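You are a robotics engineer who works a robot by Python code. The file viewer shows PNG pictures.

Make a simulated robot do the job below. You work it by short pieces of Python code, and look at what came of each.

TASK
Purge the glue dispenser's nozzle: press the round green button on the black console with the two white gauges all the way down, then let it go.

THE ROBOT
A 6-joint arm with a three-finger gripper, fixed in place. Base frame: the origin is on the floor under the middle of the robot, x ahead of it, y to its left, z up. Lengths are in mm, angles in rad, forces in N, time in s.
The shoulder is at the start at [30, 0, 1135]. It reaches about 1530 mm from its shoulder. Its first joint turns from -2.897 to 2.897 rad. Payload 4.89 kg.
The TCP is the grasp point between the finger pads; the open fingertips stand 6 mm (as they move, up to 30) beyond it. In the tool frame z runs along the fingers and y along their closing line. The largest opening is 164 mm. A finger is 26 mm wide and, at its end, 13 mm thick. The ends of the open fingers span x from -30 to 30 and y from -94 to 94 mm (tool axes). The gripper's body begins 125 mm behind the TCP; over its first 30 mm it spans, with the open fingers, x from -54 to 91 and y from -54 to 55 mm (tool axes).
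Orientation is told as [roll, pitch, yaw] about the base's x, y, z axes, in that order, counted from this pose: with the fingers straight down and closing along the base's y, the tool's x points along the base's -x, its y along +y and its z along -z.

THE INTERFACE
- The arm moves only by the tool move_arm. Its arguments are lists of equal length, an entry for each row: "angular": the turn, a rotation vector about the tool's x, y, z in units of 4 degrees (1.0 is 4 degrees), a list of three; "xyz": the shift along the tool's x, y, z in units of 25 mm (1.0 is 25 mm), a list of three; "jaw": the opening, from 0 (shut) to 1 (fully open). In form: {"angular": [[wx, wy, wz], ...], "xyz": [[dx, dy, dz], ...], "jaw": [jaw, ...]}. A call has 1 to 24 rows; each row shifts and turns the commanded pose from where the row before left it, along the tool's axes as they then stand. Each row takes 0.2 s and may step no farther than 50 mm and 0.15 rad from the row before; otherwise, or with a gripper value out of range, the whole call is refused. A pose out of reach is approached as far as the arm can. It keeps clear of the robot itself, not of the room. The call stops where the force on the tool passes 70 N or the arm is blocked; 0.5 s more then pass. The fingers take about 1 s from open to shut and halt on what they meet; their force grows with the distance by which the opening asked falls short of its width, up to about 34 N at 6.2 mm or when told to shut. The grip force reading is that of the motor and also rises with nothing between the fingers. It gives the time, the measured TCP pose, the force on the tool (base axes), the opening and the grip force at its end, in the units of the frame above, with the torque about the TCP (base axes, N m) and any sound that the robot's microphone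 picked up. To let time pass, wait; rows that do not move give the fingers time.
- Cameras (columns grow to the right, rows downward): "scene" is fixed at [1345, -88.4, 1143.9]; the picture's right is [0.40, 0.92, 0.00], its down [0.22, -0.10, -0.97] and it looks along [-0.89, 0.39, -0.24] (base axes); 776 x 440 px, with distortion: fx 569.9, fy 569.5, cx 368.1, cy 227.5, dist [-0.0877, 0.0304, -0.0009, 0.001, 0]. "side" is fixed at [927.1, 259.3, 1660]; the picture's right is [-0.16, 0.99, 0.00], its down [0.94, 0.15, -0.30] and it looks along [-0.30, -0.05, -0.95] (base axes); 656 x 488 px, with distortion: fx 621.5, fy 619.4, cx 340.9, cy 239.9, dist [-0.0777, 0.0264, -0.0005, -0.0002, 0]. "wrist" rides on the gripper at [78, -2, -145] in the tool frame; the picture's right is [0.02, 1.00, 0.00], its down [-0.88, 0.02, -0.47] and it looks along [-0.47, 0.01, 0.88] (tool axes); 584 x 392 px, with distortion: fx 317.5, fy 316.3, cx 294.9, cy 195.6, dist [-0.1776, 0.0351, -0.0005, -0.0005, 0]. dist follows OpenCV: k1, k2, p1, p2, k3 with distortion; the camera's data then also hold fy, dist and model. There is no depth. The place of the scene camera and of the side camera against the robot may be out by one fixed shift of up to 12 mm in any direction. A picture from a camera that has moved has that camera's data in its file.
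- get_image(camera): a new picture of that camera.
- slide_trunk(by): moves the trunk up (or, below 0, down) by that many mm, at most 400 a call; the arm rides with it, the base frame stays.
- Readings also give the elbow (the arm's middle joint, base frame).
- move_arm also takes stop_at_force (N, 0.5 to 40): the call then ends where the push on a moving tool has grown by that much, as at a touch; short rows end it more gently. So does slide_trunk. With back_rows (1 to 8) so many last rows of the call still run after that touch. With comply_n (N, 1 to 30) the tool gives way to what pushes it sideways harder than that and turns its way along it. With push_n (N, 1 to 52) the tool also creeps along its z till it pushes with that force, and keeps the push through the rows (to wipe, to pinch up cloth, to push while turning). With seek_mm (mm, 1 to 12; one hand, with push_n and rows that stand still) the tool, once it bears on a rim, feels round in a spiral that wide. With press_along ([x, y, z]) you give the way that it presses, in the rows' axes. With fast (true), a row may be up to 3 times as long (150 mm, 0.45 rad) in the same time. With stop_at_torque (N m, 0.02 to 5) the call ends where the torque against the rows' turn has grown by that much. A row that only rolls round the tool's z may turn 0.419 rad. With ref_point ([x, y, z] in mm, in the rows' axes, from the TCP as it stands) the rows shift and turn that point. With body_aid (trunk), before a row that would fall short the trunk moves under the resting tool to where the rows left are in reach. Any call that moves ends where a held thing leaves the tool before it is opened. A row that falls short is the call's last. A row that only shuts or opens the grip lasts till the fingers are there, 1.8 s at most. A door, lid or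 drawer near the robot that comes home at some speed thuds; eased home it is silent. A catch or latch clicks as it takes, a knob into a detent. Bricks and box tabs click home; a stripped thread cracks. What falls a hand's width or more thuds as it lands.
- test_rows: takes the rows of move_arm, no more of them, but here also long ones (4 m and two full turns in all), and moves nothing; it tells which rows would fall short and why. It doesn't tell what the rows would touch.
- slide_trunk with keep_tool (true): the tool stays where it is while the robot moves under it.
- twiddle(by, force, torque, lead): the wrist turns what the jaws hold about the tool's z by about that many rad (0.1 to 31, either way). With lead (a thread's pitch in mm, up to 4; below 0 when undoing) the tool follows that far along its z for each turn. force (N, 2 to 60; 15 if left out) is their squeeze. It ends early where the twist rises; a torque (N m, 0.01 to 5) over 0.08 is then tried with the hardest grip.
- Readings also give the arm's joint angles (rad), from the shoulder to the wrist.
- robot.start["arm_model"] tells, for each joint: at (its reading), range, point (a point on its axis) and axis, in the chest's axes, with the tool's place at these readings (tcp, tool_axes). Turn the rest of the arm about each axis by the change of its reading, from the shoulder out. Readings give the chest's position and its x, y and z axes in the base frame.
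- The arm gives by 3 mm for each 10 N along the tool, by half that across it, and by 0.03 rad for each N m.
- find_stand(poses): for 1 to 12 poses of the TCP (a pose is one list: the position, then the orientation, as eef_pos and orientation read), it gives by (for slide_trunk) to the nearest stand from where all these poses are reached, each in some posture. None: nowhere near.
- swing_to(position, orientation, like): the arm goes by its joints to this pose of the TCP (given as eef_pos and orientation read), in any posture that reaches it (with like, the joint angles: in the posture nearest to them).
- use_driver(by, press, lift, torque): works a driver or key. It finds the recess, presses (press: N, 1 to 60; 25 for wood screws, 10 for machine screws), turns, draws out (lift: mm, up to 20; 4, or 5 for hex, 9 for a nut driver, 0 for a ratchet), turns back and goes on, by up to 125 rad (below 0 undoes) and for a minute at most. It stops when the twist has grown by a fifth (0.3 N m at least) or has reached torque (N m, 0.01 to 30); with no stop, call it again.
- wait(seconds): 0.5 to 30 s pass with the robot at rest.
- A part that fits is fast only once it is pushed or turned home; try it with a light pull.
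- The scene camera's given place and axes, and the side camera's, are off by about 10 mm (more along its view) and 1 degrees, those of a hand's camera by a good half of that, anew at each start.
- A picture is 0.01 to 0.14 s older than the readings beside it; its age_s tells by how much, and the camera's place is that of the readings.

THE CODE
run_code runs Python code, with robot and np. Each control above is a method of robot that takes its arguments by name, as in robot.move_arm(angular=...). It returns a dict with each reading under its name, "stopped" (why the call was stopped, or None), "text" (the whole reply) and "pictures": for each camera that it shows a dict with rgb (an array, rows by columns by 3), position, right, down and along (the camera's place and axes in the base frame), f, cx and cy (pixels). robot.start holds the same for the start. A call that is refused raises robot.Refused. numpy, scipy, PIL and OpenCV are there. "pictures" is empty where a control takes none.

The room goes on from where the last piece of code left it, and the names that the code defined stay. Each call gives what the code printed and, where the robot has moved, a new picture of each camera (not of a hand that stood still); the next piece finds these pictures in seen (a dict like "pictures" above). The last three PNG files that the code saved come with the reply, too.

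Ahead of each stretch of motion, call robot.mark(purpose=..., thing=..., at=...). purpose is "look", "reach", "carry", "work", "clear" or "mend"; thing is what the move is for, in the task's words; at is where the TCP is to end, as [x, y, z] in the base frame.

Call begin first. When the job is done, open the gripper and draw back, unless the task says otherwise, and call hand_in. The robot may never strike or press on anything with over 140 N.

Request:
begin()

```text
The code runs in /workdir/runs/start0.
time_s: 0.0
eef_pos: [626.4, -66.5, 1052.4]
orientation: [0.001, 0.0, 0.0]
ft_force: [0.1, 0.7, -0.9]
torque: [-0.02, 0.03, -0.02]
finger_gap: 163.6
finger_force: 0.0
joint angles: [0.112, 0.166, 0.0, 2.313, 0.0, 1.571, -0.112]
elbow: [127.4, -12.8, 1722.3]
trunk travel left (down, up): [-182.0, 208.0]
chest position: [-0.7, 0.3, 1135.1]
chest axes: [[1.0, 0.0004, 0.0], [-0.0004, 1.0, 0.0], [0.0, 0.0, 1.0]]
at 0 s; pictures: scene, wrist, side
```

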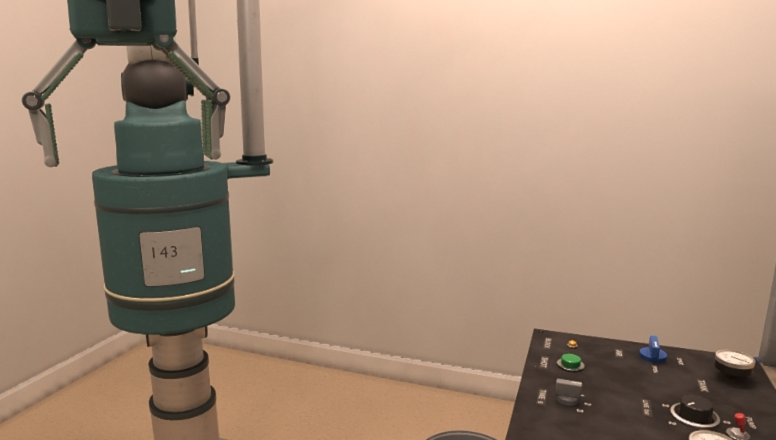

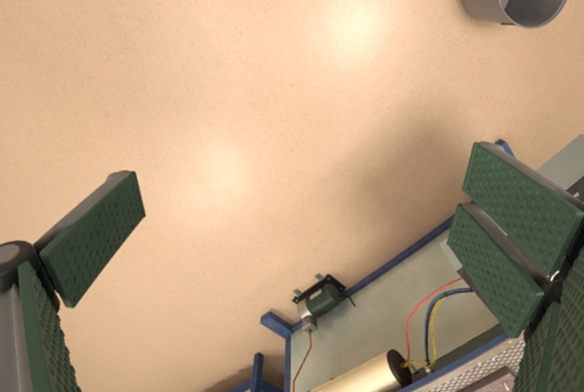

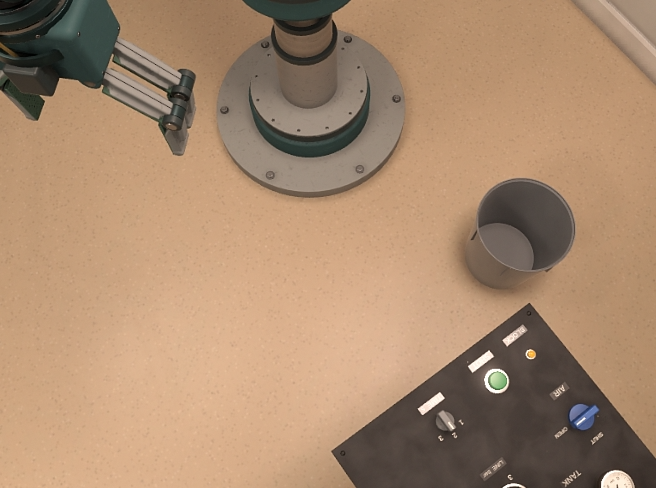

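```python
import cv2
from PIL import Image
S=robot.start
print(S.keys())
print(S['arm_model'])
P=S['pictures']
for k,v in P.items():
    print(k,{a:b for a,b in v.items() if a!='rgb'})
def crop(p,box,s,name):
    im=Image.fromarray(p['rgb']).crop(box)
    im=im.resize((im.width*s,im.height*s),Image.BICUBIC); im.save(name)
crop(P['scene'],(490,300,776,440),4,'a.png')
crop(P['side'],(320,290,656,488),4,'b.png')
```

```text
dict_keys(['stopped', 'text', 'time_s', 'eef_pos', 'orientation', 'ft_force', 'torque', 'finger_gap', 'finger_force', 'joint angles', 'elbow', 'trunk travel left (down, up)', 'chest position', 'chest axes', 'pictures', 'arm_model'])
{'at': [0.11118, 0.16493, 0.0, 2.31239, -0.00017, 1.57062, -0.1117], 'range': [[-2.86234, 2.86234], [-0.90757, 1.46608], [0.0, 0.0], [0.48869, 2.9147], [-2.86234, 2.86234], [-2.00713, 2.00713], [-3.00197, 3.00197]], 'point': [[30.0, 0.0, -178.0], [30.0, 0.0, 0.0], [59.0, -3.3, 175.4], [126.8, -10.8, 584.7], [527.8, -55.6, 215.1], [627.2, -66.7, 215.1], [627.2, -66.7, 150.1]], 'axis': [[0.0, 0.0, -1.0], [0.0, 0.0, 0.0], [0.0, 0.0, 0.0], [0.0, 0.0, 0.0], [0.9938, -0.111, 0.0], [0.111, 0.9938, -0.0001], [0.0002, -0.0002, -1.0]], 'slides': [False, False, False, False, False, False, False], 'tcp': [627.2, -66.8, -81.9], 'tool_axes': [[-1.0, -0.0004, -0.0002], [-0.0004, 1.0, -0.0002], [0.0002, -0.0002, -1.0]]}
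scene {'position': array([1345. ,  -88.4, 1143.9]), 'right': array([0.4029, 0.9152, 0.    ]), 'down': array([ 0.2225, -0.0979, -0.97  ]), 'along': array([-0.8878,  0.3908, -0.2431]), 'f': 569.9, 'cx': 368.1, 'cy': 227.5, 'fy': 569.5, 'dist': array([-0.0877,  0.0304, -0.0009,  0.001 ,  0.    ]), 'model': 'radial', 'age_s': 0.107}
wrist {'position': array([ 550.6,  -68.7, 1198.5]), 'right': array([-0.023 ,  0.9998,  0.0015]), 'down': array([0.8815, 0.0197, 0.4717]), 'along': array([ 0.4716,  0.0122, -0.8817]), 'f': 317.5, 'cx': 294.9, 'cy': 195.6, 'fy': 316.3, 'dist': array([-0.1776,  0.0351, -0.0005, -0.0005,  0.    ]), 'model': 'radial', 'age_s': 0.089}
side {'position': array([ 927.1,  259.3, 1660. ]), 'right': array([-0.1598,  0.9871,  0.    ]), 'down': array([ 0.9403,  0.1522, -0.3043]), 'along': array([-0.3004, -0.0486, -0.9526]), 'f': 621.5, 'cx': 340.9, 'cy': 239.9, 'fy': 619.4, 'dist': array([-0.0777,  0.0264, -0.0005, -0.0002,  0.    ]), 'model': 'radial', 'age_s': 0.101}
at 0 s; pictures: a.png, b.png
```

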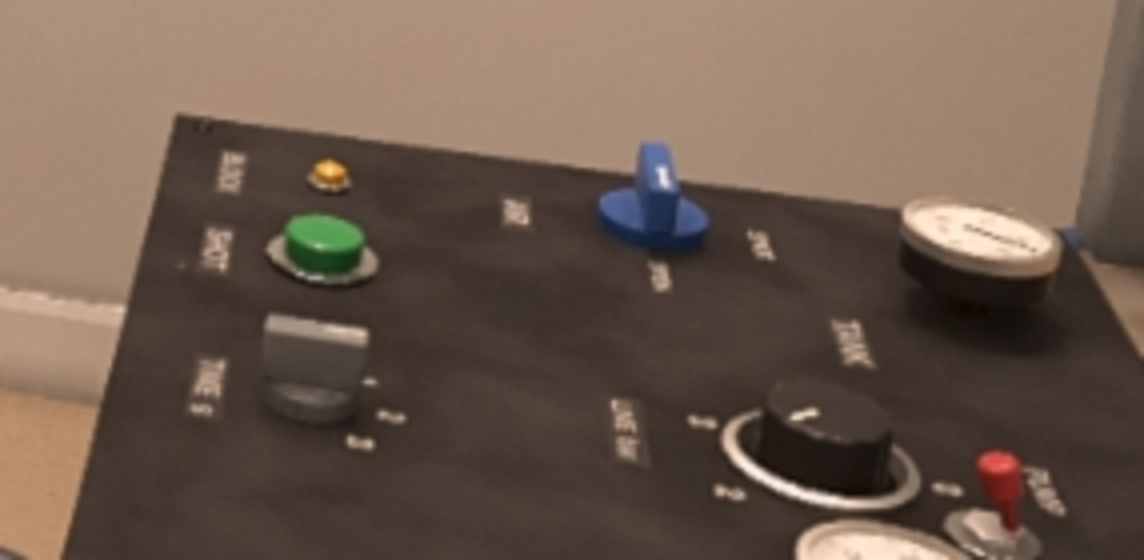

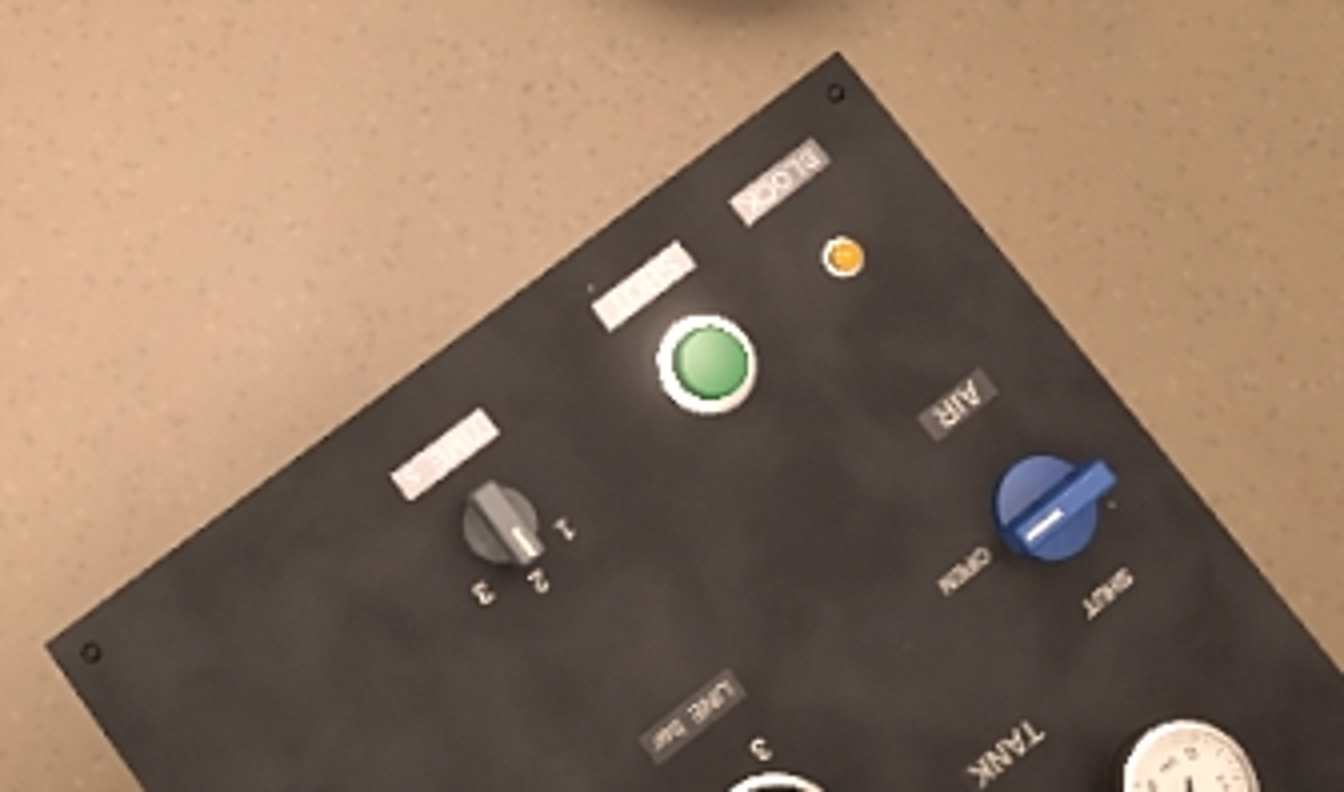

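```python
def ray(p,u,v):
    K=np.array([[p['f'],0,p['cx']],[0,p['fy'],p['cy']],[0,0,1]])
    x,y=cv2.undistortPoints(np.array([[[u,v]]],float),K,np.array(p['dist']))[0,0]
    d=x*p['right']+y*p['down']+p['along']
    return np.array(p['position'],float),d/np.linalg.norm(d)
def tri(rs):
    A=sum(np.eye(3)-np.outer(d,d) for o,d in rs); b=sum((np.eye(3)-np.outer(d,d))@o for o,d in rs)
    X=np.linalg.solve(A,b)
    return X,[float(np.linalg.norm((np.eye(3)-np.outer(d,d))@(X-o))) for o,d in rs]
def proj(p,X):
    d=np.array(X)-p['position']; c=np.array([d@p['right'],d@p['down'],d@p['along']])
    K=np.array([[p['f'],0,p['cx']],[0,p['fy'],p['cy']],[0,0,1]])
    return cv2.projectPoints(c[None],np.zeros(3),np.zeros(3),K,np.array(p['dist']))[0].ravel()
A=lambda x,y:(490+x/4-.5,300+y/4-.5)
B=lambda x,y:(320+x/4-.5,290+y/4-.5)
pts={'btn':((324,234),(711,361)),'bezel':((322,259),(706,364)),'corner':((177,114),(838,51)),'screw':((203,126),(835,93)),'lamp':((329,170),(845,256)),
'air':((517,212),(957,404)),'block':((232,172),(779,183)),'shot':((215,248),(643,286)),'time':((207,387),(445,454)),'line':((627,431),(693,716)),'tank':((851,343),(1005,752)),'shut':((760,245),(1108,593)),'open':((659,277),(964,571)),'gauge':((980,231),(1190,785))}
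W={}
for k,(a,b) in pts.items():
    X,e=tri([ray(P['scene'],*A(*a)),ray(P['side'],*B(*b))]); W[k]=X; print(k,X.round(1),np.round(e,1))
Q=np.array([W[k] for k in ['corner','screw','air','block','shot','time','line','tank','shut','open']])
c=Q.mean(0);u,s,vt=np.linalg.svd(Q-c);n=vt[2]*np.sign(vt[2][2]);print(n,s,(Q-c)@n,(W['btn']-c)@n)
crop(P['scene'],(0,0,280,190),4,'a.png')
crop(P['side'],(0,0,220,170),4,'b.png')
crop(P['wrist'],(0,0,584,392),2,'c.png')
```

```text
btn [813.6 457.9 780.7] [6.8 6.8]
bezel [813.6 458.4 771. ] [6.9 6.9]
corner [692.3 496.  769.3] [7.9 7.9]
screw [708.5 495.5 770.8] [8. 8.]
lamp [768.7 502.8 776.6] [7.1 7.1]
air [814.6 549.3 770.2] [5.8 5.8]
block [744.8 478.4 770.3] [7.5 7.5]
shot [789.  433.2 769.1] [7.7 7.7]
time [858.2 371.  766.7] [7.2 7.2]
line [933.8 467.8 767.4] [5. 5.]
tank [930.2 575.5 769.1] [4.5 4.5]
shut [871.8 606.8 770.6] [5.3 5.3]
open [871.5 556.1 769.6] [5.6 5.6]
gauge [932.8 628.1 799. ] [3.1 3.1]
[ 0.0102963  -0.01506923  0.99983344] [270.04914319 198.95089303   1.57754472] [-1.21824073  0.47645688  0.10016708  0.53068801  0.55207731 -0.20889565
 -0.21588131 -0.19530638  0.22488817 -0.04595338] 11.967493665224865
at 0 s; pictures: a.png, b.png, c.png
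```

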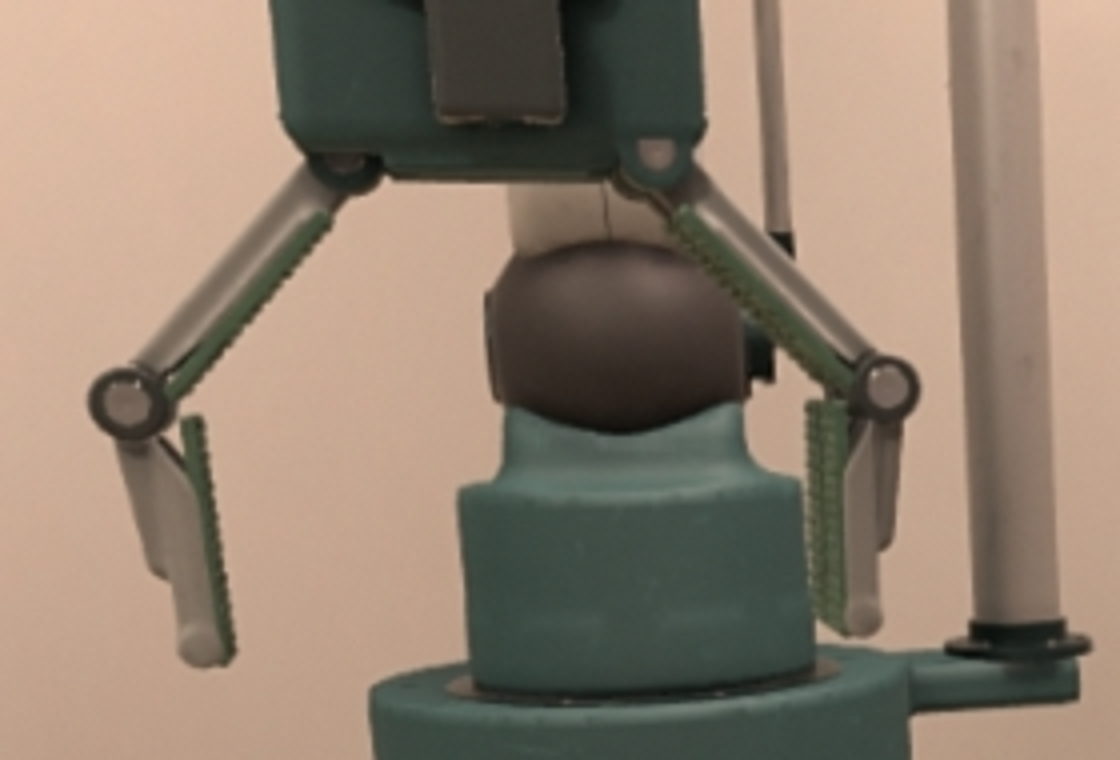

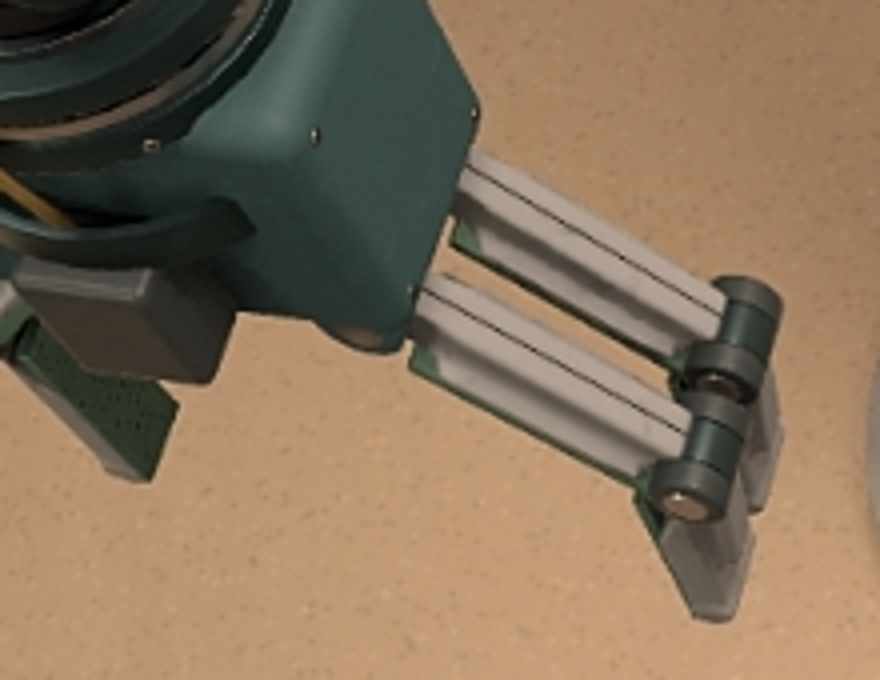

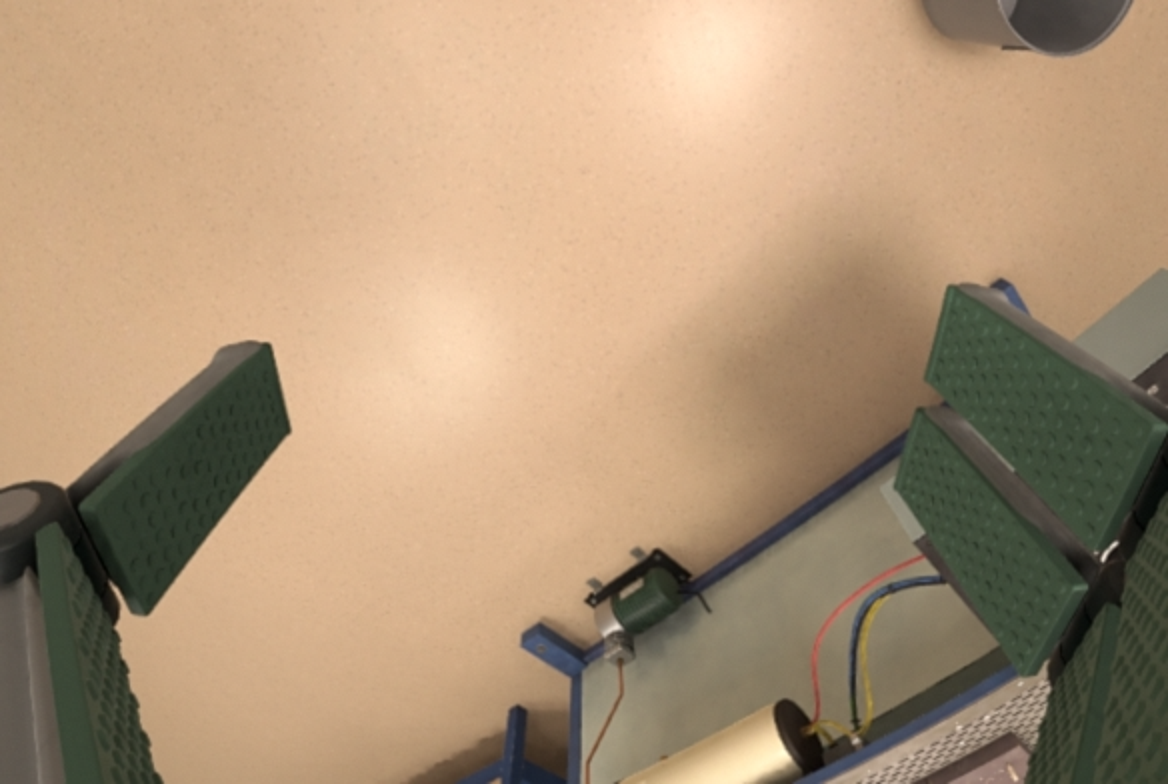

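```python
from scipy.spatial.transform import Rotation as Rot
R0=np.diag([-1.,1,-1])
def Rof(o): return Rot.from_euler('xyz',o).as_matrix()@R0
def rows(cur,tgt,n,j0,j1,R=R0):
    t=np.linspace(0,1,n+1); s=(1-np.cos(np.pi*t))/2
    d=R.T@(np.array(tgt,float)-np.array(cur,float))
    return dict(angular=[[0,0,0]]*n,xyz=[(d*x/25).tolist() for x in np.diff(s)],jaw=[float(j0+(j1-j0)*min(1,(i+1)/(n*0.6))) for i in range(n)])
tgt=[812,457,890]
rw=rows(S['eef_pos'],tgt,20,1,0)
print(robot.test_rows(**rw)['text'])
print(robot.find_stand(poses=[[813,458,790,0,0,0]])['text'])
```

```text
every row is in reach
by: 0.0
at 0 s; pictures: scene, wrist, side
```

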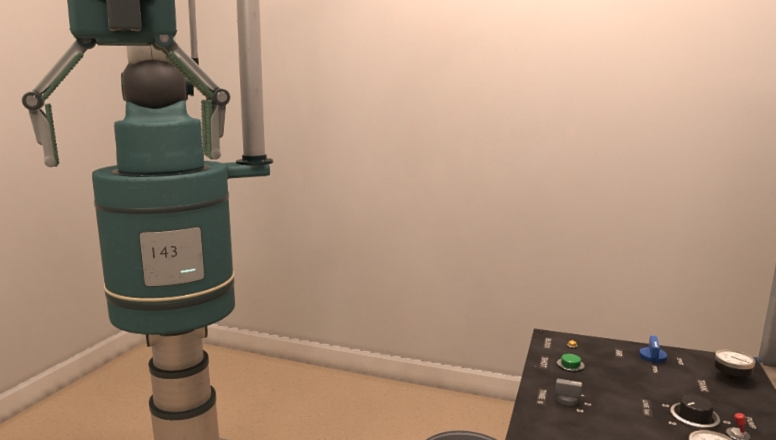

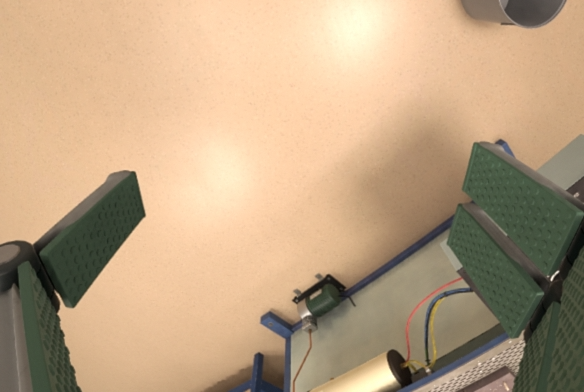

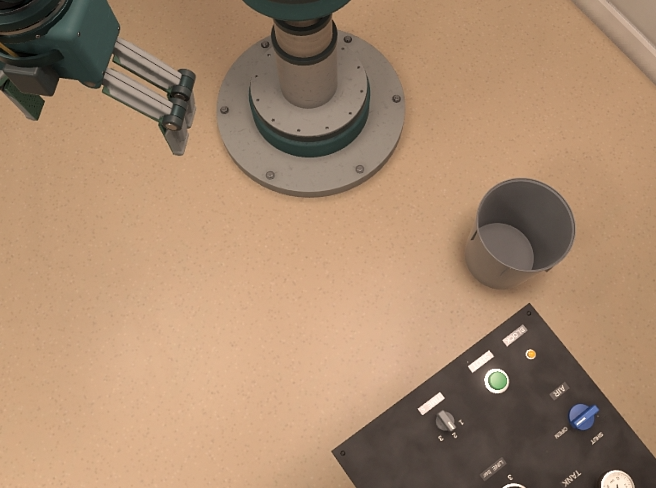

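```python
robot.mark(purpose="reach",thing="round green button on the black console",at=tgt)
r=robot.move_arm(**rw)
print(r['text'])
r1=r
```

```text
time_s: 4.5
eef_pos: [812.3, 456.4, 891.1]
orientation: [0.001, 0.004, 0.001]
ft_force: [-0.5, -0.7, 0.9]
torque: [-0.01, 0.0, 0.0]
finger_gap: 0.2
finger_force: 25.3
joint angles: [-0.527, 0.763, 0.0, 2.328, 0.002, 1.573, 0.527]
elbow: [384.9, 205.2, 1565.6]
joints allow a turn about the tool's z of: [2.443, -3.491]
trunk travel left (down, up): [-182.0, 208.0]
chest position: [-0.7, 0.3, 1135.1]
chest axes: [[1.0, 0.0001, 0.0], [-0.0001, 1.0, 0.0], [0.0, 0.0, 1.0]]
at 4 s; pictures: scene, wrist, side
```

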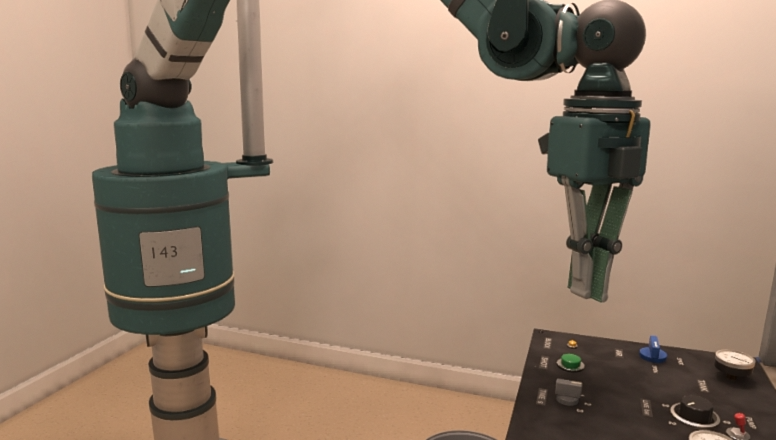

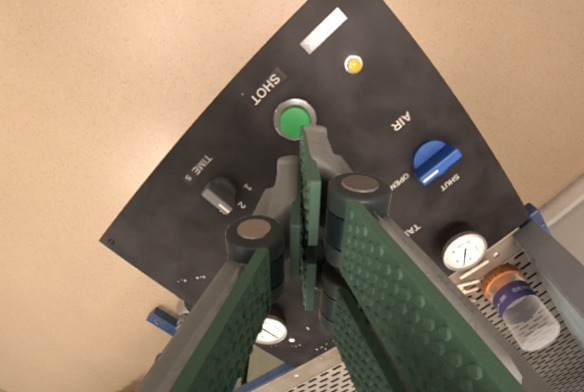

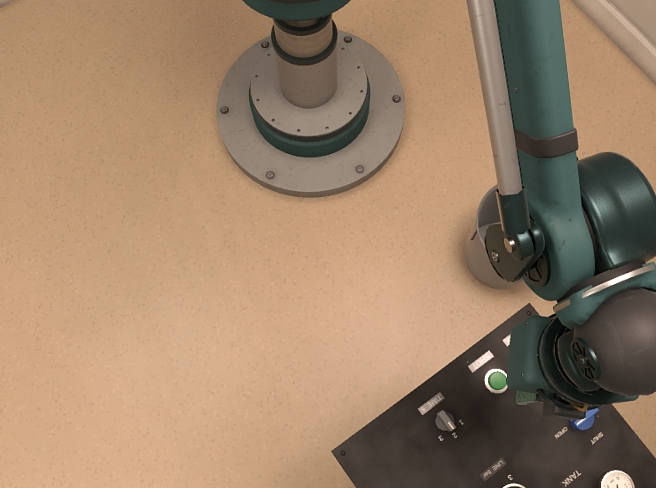

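```python
P1=dict(seen)
crop(P1['scene'],(520,220,680,410),6,'a.png')
crop(P1['wrist'],(220,40,400,220),6,'b.png')
crop(P1['side'],(450,320,620,450),6,'c.png')
print({a:b for a,b in P1['wrist'].items() if a!='rgb'})
for k in W: print(k,proj(P1['wrist'],W[k]).round(1))
T=np.array(r1['eef_pos'])
for z in (0,10,20,30): print(z,proj(P1['scene'],T-[0,0,z]).round(1),proj(P1['wrist'],T-[0,0,z]).round(1),proj(P1['side'],T-[0,0,z]).round(1))
```

```text
{'position': array([ 735.2,  455.9, 1035.4]), 'right': array([-0.0232,  0.9997,  0.001 ]), 'down': array([0.8817, 0.02  , 0.4715]), 'along': array([ 0.4713,  0.0118, -0.8819]), 'f': 317.5, 'cx': 294.9, 'cy': 195.6, 'fy': 316.3, 'dist': array([-0.1776,  0.0351, -0.0005, -0.0005,  0.    ]), 'model': 'radial', 'age_s': 0.096}
btn [294.8 134.4]
bezel [295.4 131.1]
corner [349.3 -21. ]
screw [347.8   0.7]
lamp [352.6  80.7]
air [398.5 135.4]
block [322.9  48. ]
shot [265.8 101.6]
time [201.4 174.5]
line [301.6 242.3]
tank [403.1 241.4]
shut [444.6 194.1]
open [395.4 192.3]
gauge [459.5 260.4]
0 [582.1 282.6] [292.1 195.5] [514.  366.3]
10 [581.4 289.7] [292.2 186.9] [511.8 367.2]
20 [580.7 296.8] [292.4 179.1] [509.7 368. ]
30 [579.9 303.8] [292.5 172. ] [507.7 368.8]
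at 4 s; pictures: a.png, b.png, c.png
```

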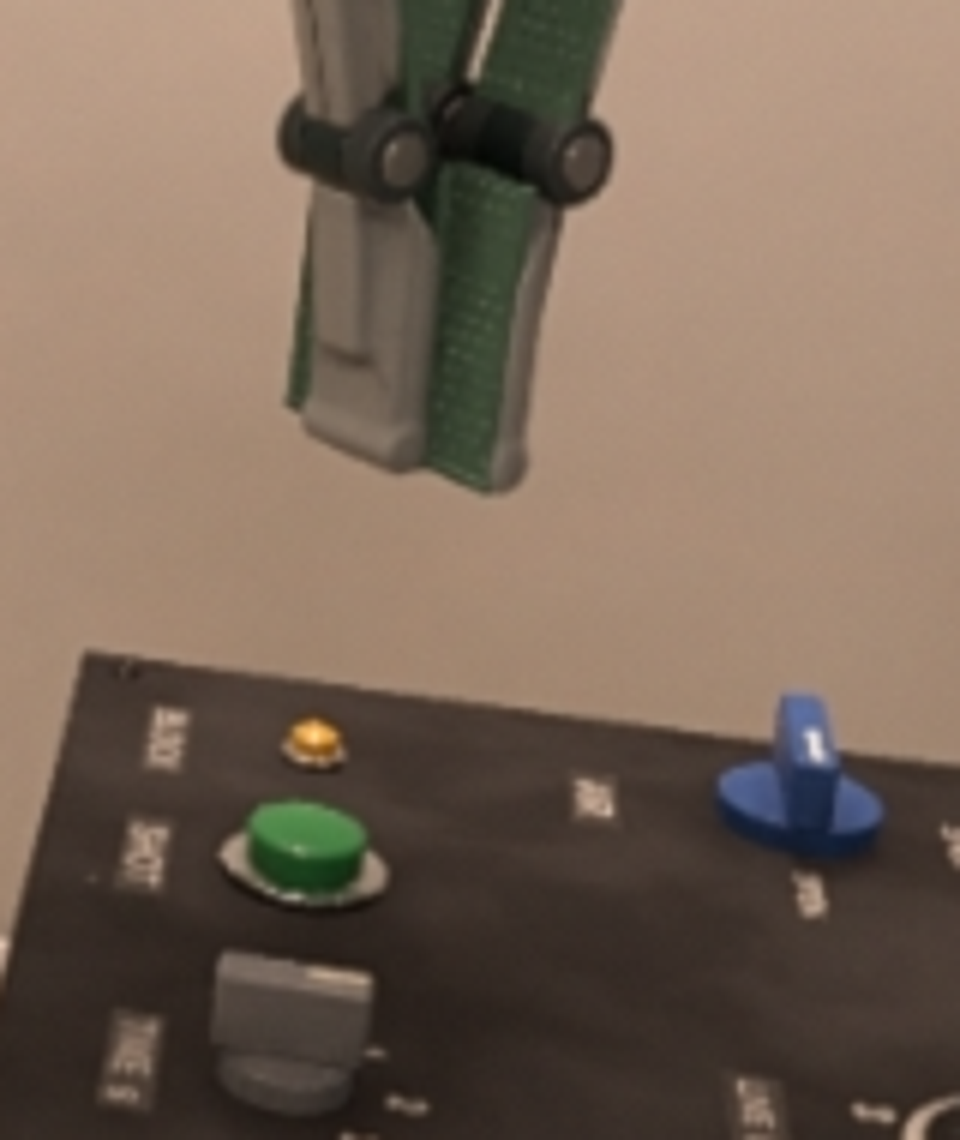

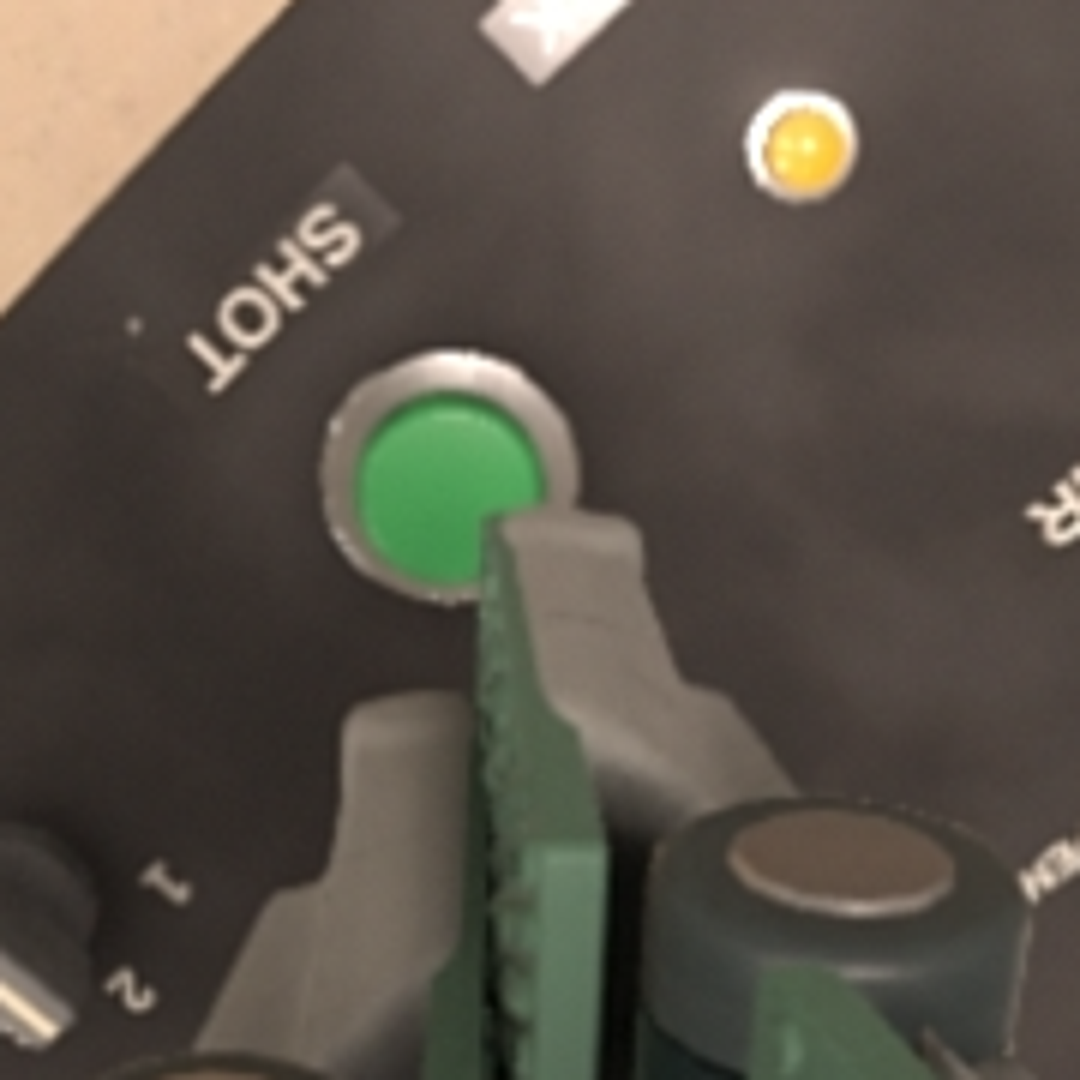

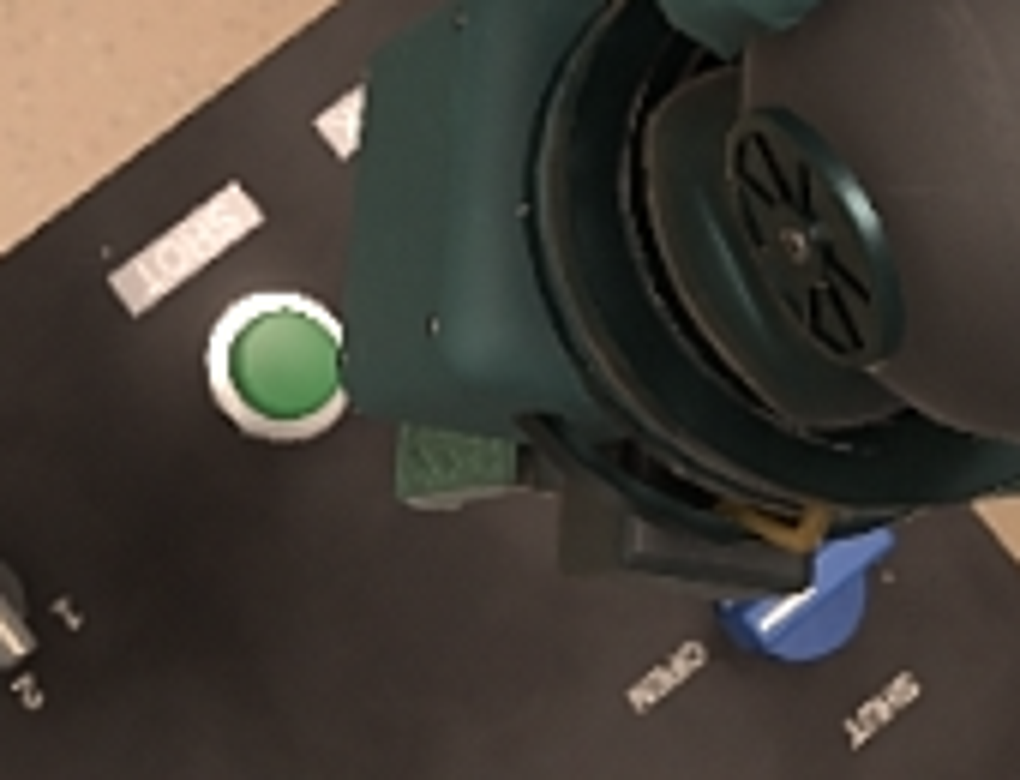

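```python
from scipy.optimize import least_squares
T0=np.array(S['eef_pos']);Ra=Rof(S['orientation']);T1=np.array(r1['eef_pos']);Rb=Rof(r1['orientation'])
h=lambda x,y,s,ox=0,oy=0:(ox+x/s-.5,oy+y/s-.5)
fo=[('wrist',(13,-82,6),h(270,343,2)),('wrist',(-13,-82,6),h(290,431,2)),('wrist',(30,82,6),h(951,286,2)),('wrist',(4,82,6),h(925,379,2)),('wrist',(-4,82,6),h(917,410,2)),('wrist',(-30,82,6),h(893,484,2)),
('side',(-13,-82,6),h(150,481,4)),('side',(13,-82,6),h(179,406,4)),('side',(-30,82,6),h(697,617,4)),('scene',(-13,-82,6),h(230,664,4)),('scene',(-30,82,6),h(838,634,4))]
fc=[('scene',(-30,0),h(487,491,6,520,220)),('side',(-30,0),h(398,497,6,450,320)),('scene',(30,0),h(286,405,6,520,220)),('wrist',(30,0),h(483,520,6,220,40)),('wrist',(13,0),h(478,692,6,220,40))]
obs=[]
for k,(a,b) in pts.items():
    obs+= [(k,'scene',P['scene'],A(*a)),(k,'side',P['side'],B(*b))]
for k,uv in {'btn':h(450,497,6,220,40),'bezel':h(450,476,6,220,40),'lamp':h(805,150,6,220,40),'air':(401.5,120.5),'block':(323.5,30.5),'shot':(265,89),'shut':(449.5,182.5),'gauge':(465.5,251.5)}.items():
    obs.append((k,'wrist',P1['wrist'],uv))
names=list(pts); ci={'scene':0,'side':1,'wrist':2}
def adj(p,e):
    q=dict(p);M=Rot.from_rotvec(e[3:]).as_matrix()
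    q['position']=p['position']+e[:3]
    for a in('right','down','along'):q[a]=M@p[a]
    return q
def res(x):
    E=x[:18].reshape(3,6);L=x[18];X=x[19:].reshape(-1,3);o=[]
    for c,t,uv in fo:o+=list((proj(adj(P[c],E[ci[c]]),T0+Ra@np.array(t))-uv)/2)
    for c,t,uv in fc:o+=list((proj(adj(P1[c],E[ci[c]]),T1+Rb@np.array([*t,L]))-uv)/1.2)
    for k,c,p,uv in obs:o+=list((proj(adj(p,E[ci[c]]),X[names.index(k)])-uv)/.8)
    o+=list((E/np.array([[10]*3+[.017]*3]*2+[[4]*3+[.01]*3])).ravel())
    return np.array(o)
x0=np.r_[np.zeros(18),20,np.array([W[k] for k in names]).ravel()]
sol=least_squares(res,x0,x_scale='jac')
x=sol.x;E=x[:18].reshape(3,6);print(E.round(3),x[18]);X=x[19:].reshape(-1,3)
for k,v in zip(names,X):print(k,v.round(1))
print(sol.fun.round(1)); C=np.linalg.inv(sol.jac.T@sol.jac);print(np.sqrt(np.diag(C))[18:22])
```

```text
[[-1.3086e+01  7.6800e+00 -9.8770e+00 -6.0000e-03 -9.0000e-03 -1.0000e-03]
 [-5.3090e+00 -1.3107e+01  2.0710e+00  0.0000e+00  5.0000e-03  4.0000e-03]
 [ 3.4100e+00 -1.8390e+00 -1.4374e+01 -4.0000e-03  4.0000e-03 -1.0000e-02]] 29.349065357190078
btn [805.5 453.6 766.6]
bezel [805.2 453.8 756.8]
corner [680.9 493.9 751.7]
screw [697.4 493.3 753.6]
lamp [759.1 499.7 760.5]
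air [804.9 546.8 753.7]
block [734.3 475.4 753.7]
shot [780.6 429.  754.8]
time [851.4 365.1 755.3]
line [927.  462.  755.7]
tank [922.4 571.4 755.1]
shut [862.9 604.5 754.9]
open [863.  552.6 754.7]
gauge [924.6 625.3 784.2]
[ 0.8 -0.9  1.  -0.4 -0.2 -0.5  0.1  0.4  0.2 -0.6  0.2  1.1  0.5  0.2
  0.4 -0.3 -0.5  0.1 -0.  -0.1  0.2 -0.2 -0.5  0.6 -0.7 -0.1 -0.2 -0.1
 -0.5 -0.5 -0.3  1.3  0.2 -0.1  0.1  0.3 -0.1 -0.  -0.2 -0.1  0.   0.
 -0.  -0.   0.2  0.  -0.2 -0.2  0.1 -0.  -0.2 -0.1 -0.3  0.2  0.2 -0.1
 -0.2  0.1  0.1 -0.4  0.6  0.  -0.  -0.1  0.   0.  -0.  -0.  -0.3  0.
  0.2  0.3  0.  -0.  -0.  -0.   0.6 -0.2 -0.2 -0.3  0.3 -0.  -0.2 -0.3
 -0.6 -0.2  0.6  0.8 -0.2 -0.2  0.2  0.1  0.1 -0.   0.1  0.2  0.1  0.3
 -0.2 -0.2 -0.1 -0.1 -0.3 -0.2 -1.3  0.8 -1.  -0.3 -0.5 -0.1 -0.5 -1.3
  0.2  0.   0.3  0.2  0.9 -0.5 -3.6 -0.4  0.4 -1. ]
[1.48064768 0.95670416 0.84239822 2.01825528]
at 4 s; pictures: none, as the robot has not moved
```

```python
tgt2=[805,454,815]
robot.mark(purpose="reach",thing="round green button on the black console",at=tgt2)
r=robot.move_arm(**rows(r1['eef_pos'],tgt2,7,0,0));r2=r
print(r['text'])
P2=r['pictures']
crop(P2['scene'],(520,290,640,410),8,'a.png')
crop(P2['wrist'],(220,80,400,260),5,'b.png')
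```

```text
time_s: 6.4
eef_pos: [806.5, 455.2, 814.5]
orientation: [0.003, 0.002, 0.001]
ft_force: [0.2, 1.1, -0.5]
torque: [0.01, -0.02, 0.01]
finger_gap: 0.2
finger_force: 25.8
joint angles: [-0.529, 0.848, 0.0, 2.436, 0.003, 1.573, 0.529]
elbow: [413.0, 225.9, 1526.6]
joints allow a turn about the tool's z of: [2.443, -3.491]
trunk travel left (down, up): [-182.0, 208.0]
chest position: [-0.7, 0.3, 1135.1]
chest axes: [[1.0, 0.0, 0.0], [0.0, 1.0, 0.0], [0.0, 0.0, 1.0]]
Traceback (most recent call last):
  File "code7", line 7, in <module>
    crop(P2['scene'],(520,290,640,410),8,'a.png')
         ~~^^^^^^^^^
KeyError: 'scene'
at 6 s; pictures: scene, wrist, side
```

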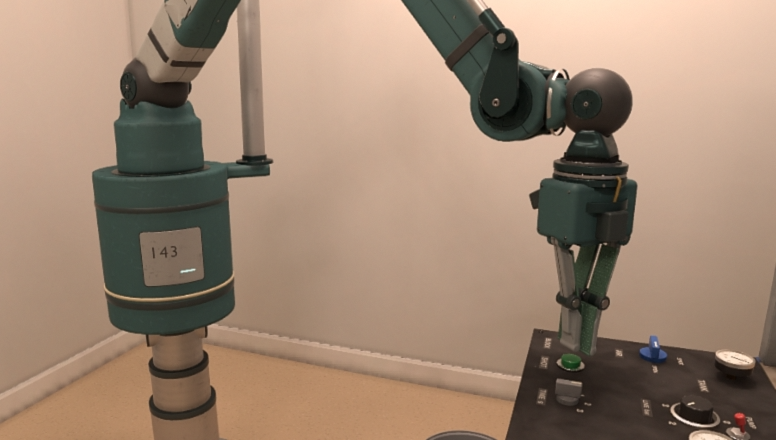

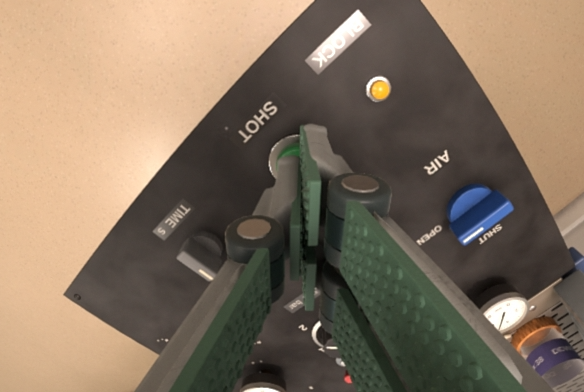

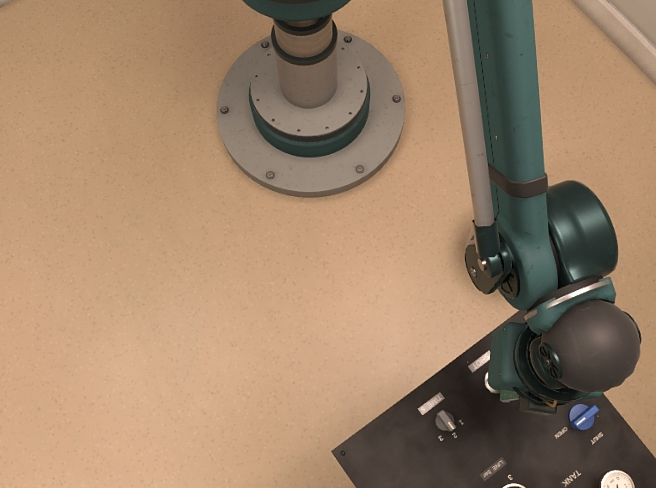

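```python
P2=dict(seen)
crop(P2['scene'],(520,290,640,410),8,'a.png')
crop(P2['wrist'],(220,60,420,240),5,'b.png')
for k,v in zip(names,X):print(k,proj(adj(P2['wrist'],E[2]),v).round(1))
```

```text
btn [297.3 167.6]
bezel [297.5 161.3]
corner [376.2 -54.1]
screw [374.1 -23.5]
lamp [379.   90.6]
air [436.9 162.2]
block [338.1  43.4]
shot [257.4 122. ]
time [173.4 219.2]
line [304.7 298.2]
tank [432.5 291.8]
shut [488.8 234.2]
open [427.8 234.9]
gauge [502.7 314.9]
at 6 s; pictures: a.png, b.png
```

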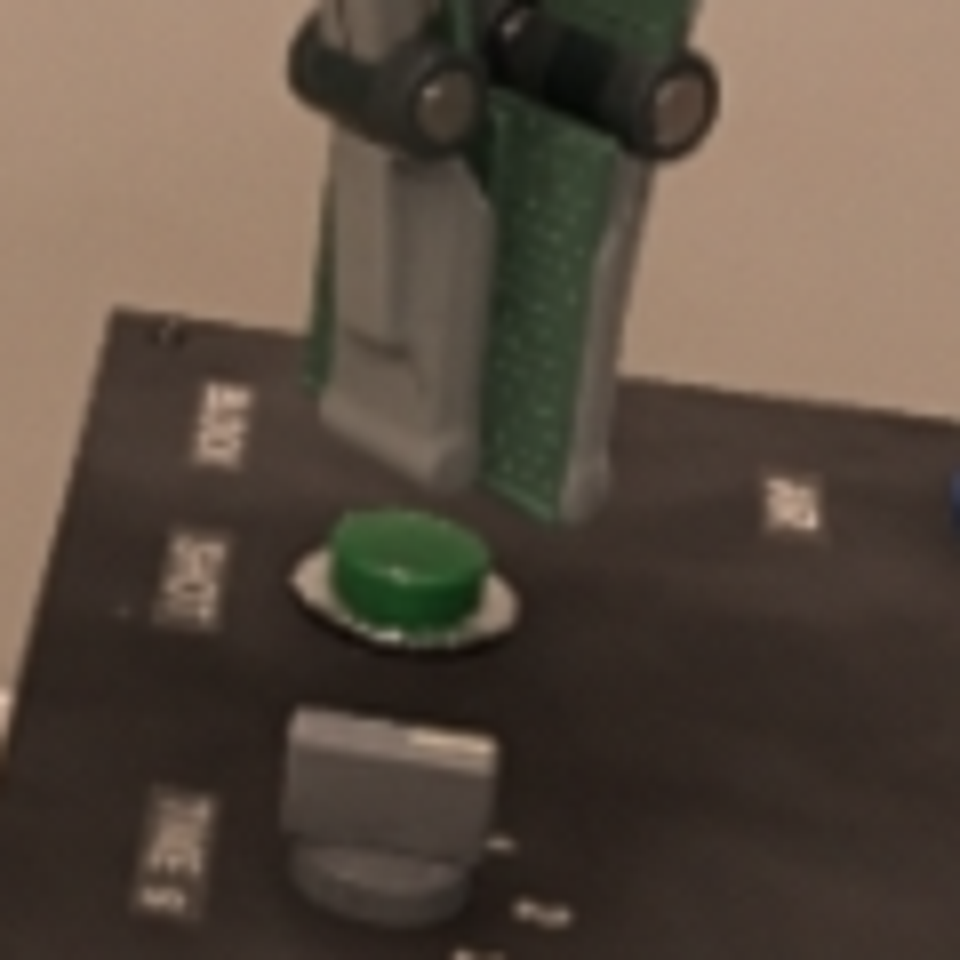

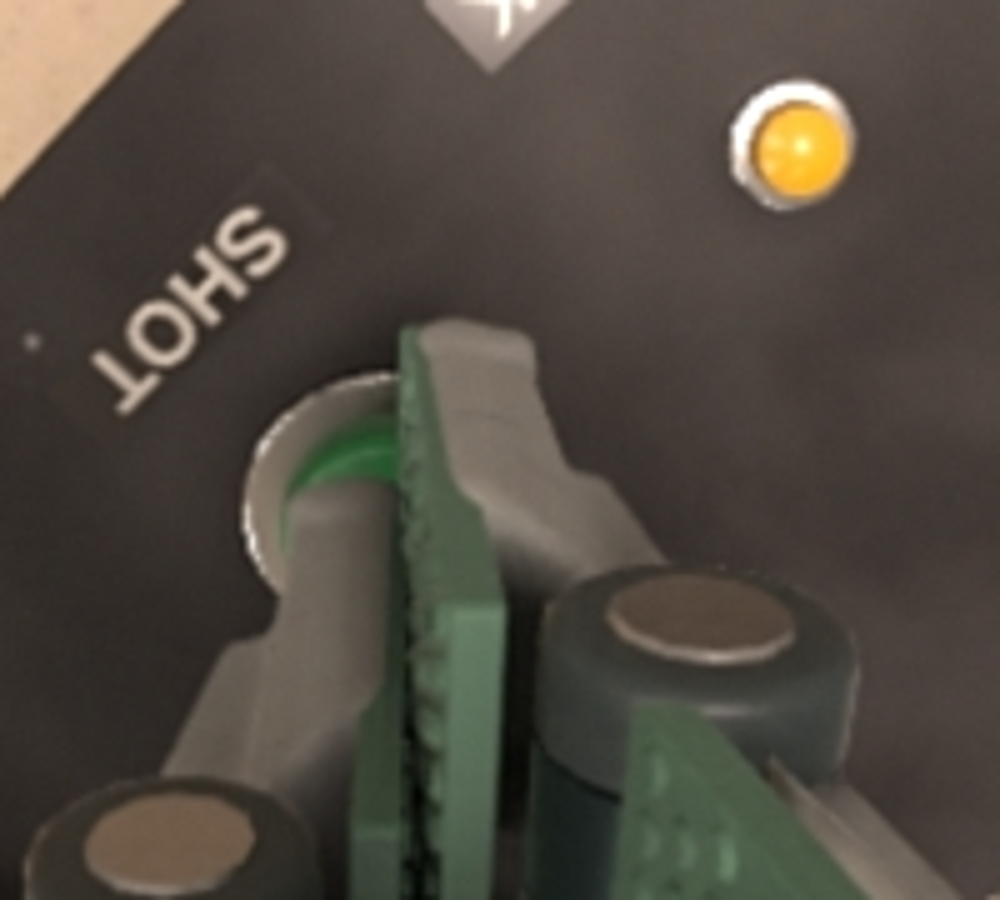

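```python
robot.mark(purpose="work",thing="round green button on the black console",at=[805.5,454,789])
xyz=[[0.33/25,-0.35/25,4/25]]*3+[[0,0,1.5/25]]*15
r=robot.move_arm(angular=[[0,0,0]]*len(xyz),xyz=xyz,jaw=[0]*len(xyz),stop_at_force=15);r3=r
print(r['text'])
p=robot.get_image(camera='scene')['pictures']['scene']
crop(p,(520,290,640,410),8,'a.png')
```

```text
time_s: 9.6
eef_pos: [804.9, 453.3, 795.2]
orientation: [0.003, 0.004, 0.001]
ft_force: [-0.2, 0.8, 2.1]
torque: [-0.01, 0.02, -0.01]
finger_gap: 0.2
finger_force: 23.6
joint angles: [-0.529, 0.871, 0.0, 2.459, 0.002, 1.573, 0.527]
elbow: [420.0, 230.2, 1517.7]
joints allow a turn about the tool's z of: [2.443, -3.491]
trunk travel left (down, up): [-182.0, 208.0]
chest position: [-0.9, 0.2, 1135.0]
chest axes: [[1.0, 0.0, 0.0002], [0.0, 1.0, 0.0001], [-0.0002, -0.0001, 1.0]]
heard: click
stopped in row 14: the force on the tool changed by as much as was asked; the commanded pose now lies on the row's line, as far along as the tool got
at 10 s; pictures: scene, wrist, side, a.png
```

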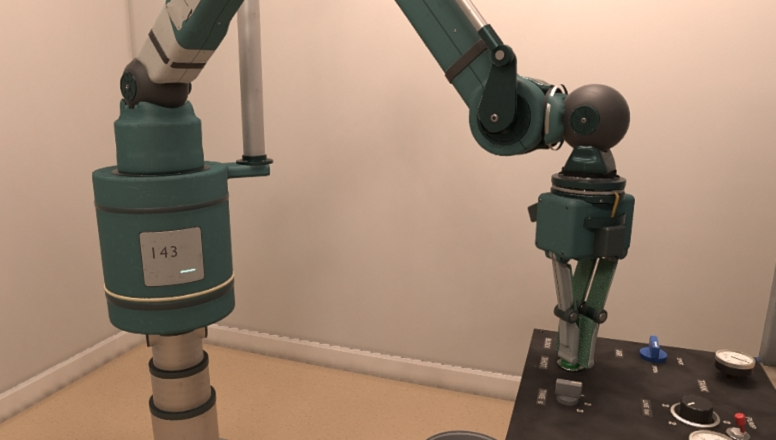

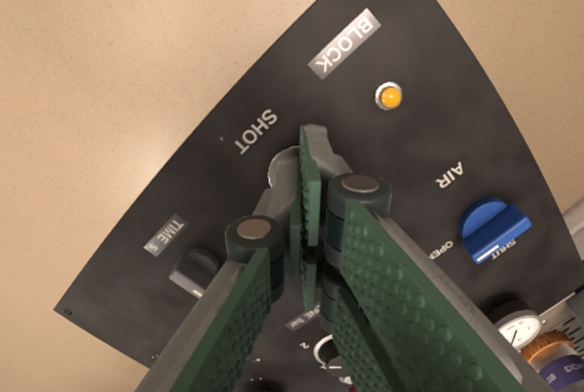

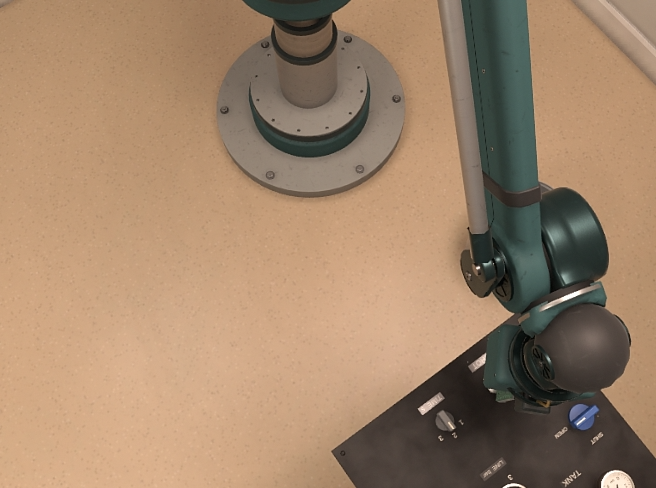

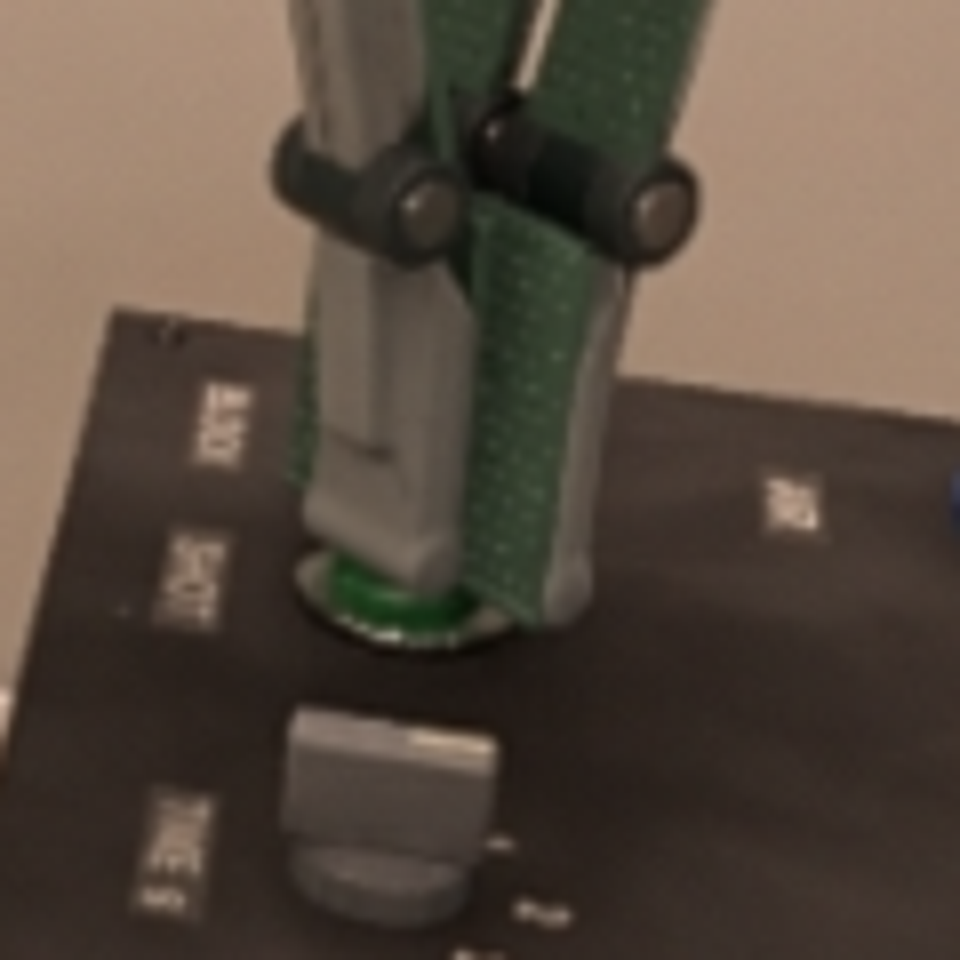

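```python
tgt3=[805,453.5,935]
robot.mark(purpose="clear",thing="round green button on the black console",at=tgt3)
rw=rows(r3['eef_pos'],tgt3,10,0,0); rw['jaw']=[0,0,0,0,.2,.4,.6,.8,1,1]
r=robot.move_arm(**rw);print(r['text'])
p=robot.get_image(camera='scene')['pictures']['scene']
a=np.hstack([q['rgb'][325:405,540:610] for q in (P['scene'],p)])
Image.fromarray(a).resize((a.shape[1]*8,a.shape[0]*8),Image.BICUBIC).save('a.png')
```

```text
time_s: 12.1
eef_pos: [805.2, 452.9, 933.5]
orientation: [-0.001, 0.0, 0.003]
ft_force: [-0.2, 0.1, 1.2]
torque: [-0.06, 0.05, 0.0]
finger_gap: 164.1
finger_force: 0.0
joint angles: [-0.529, 0.702, 0.0, 2.281, 0.0, 1.571, 0.529]
elbow: [359.7, 194.3, 1587.7]
joints allow a turn about the tool's z of: [2.443, -3.491]
trunk travel left (down, up): [-182.0, 208.0]
chest position: [-0.6, 0.4, 1135.1]
chest axes: [[1.0, 0.0, -0.0001], [0.0, 1.0, -0.0001], [0.0001, 0.0001, 1.0]]
at 12 s; pictures: scene, wrist, side, a.png
```

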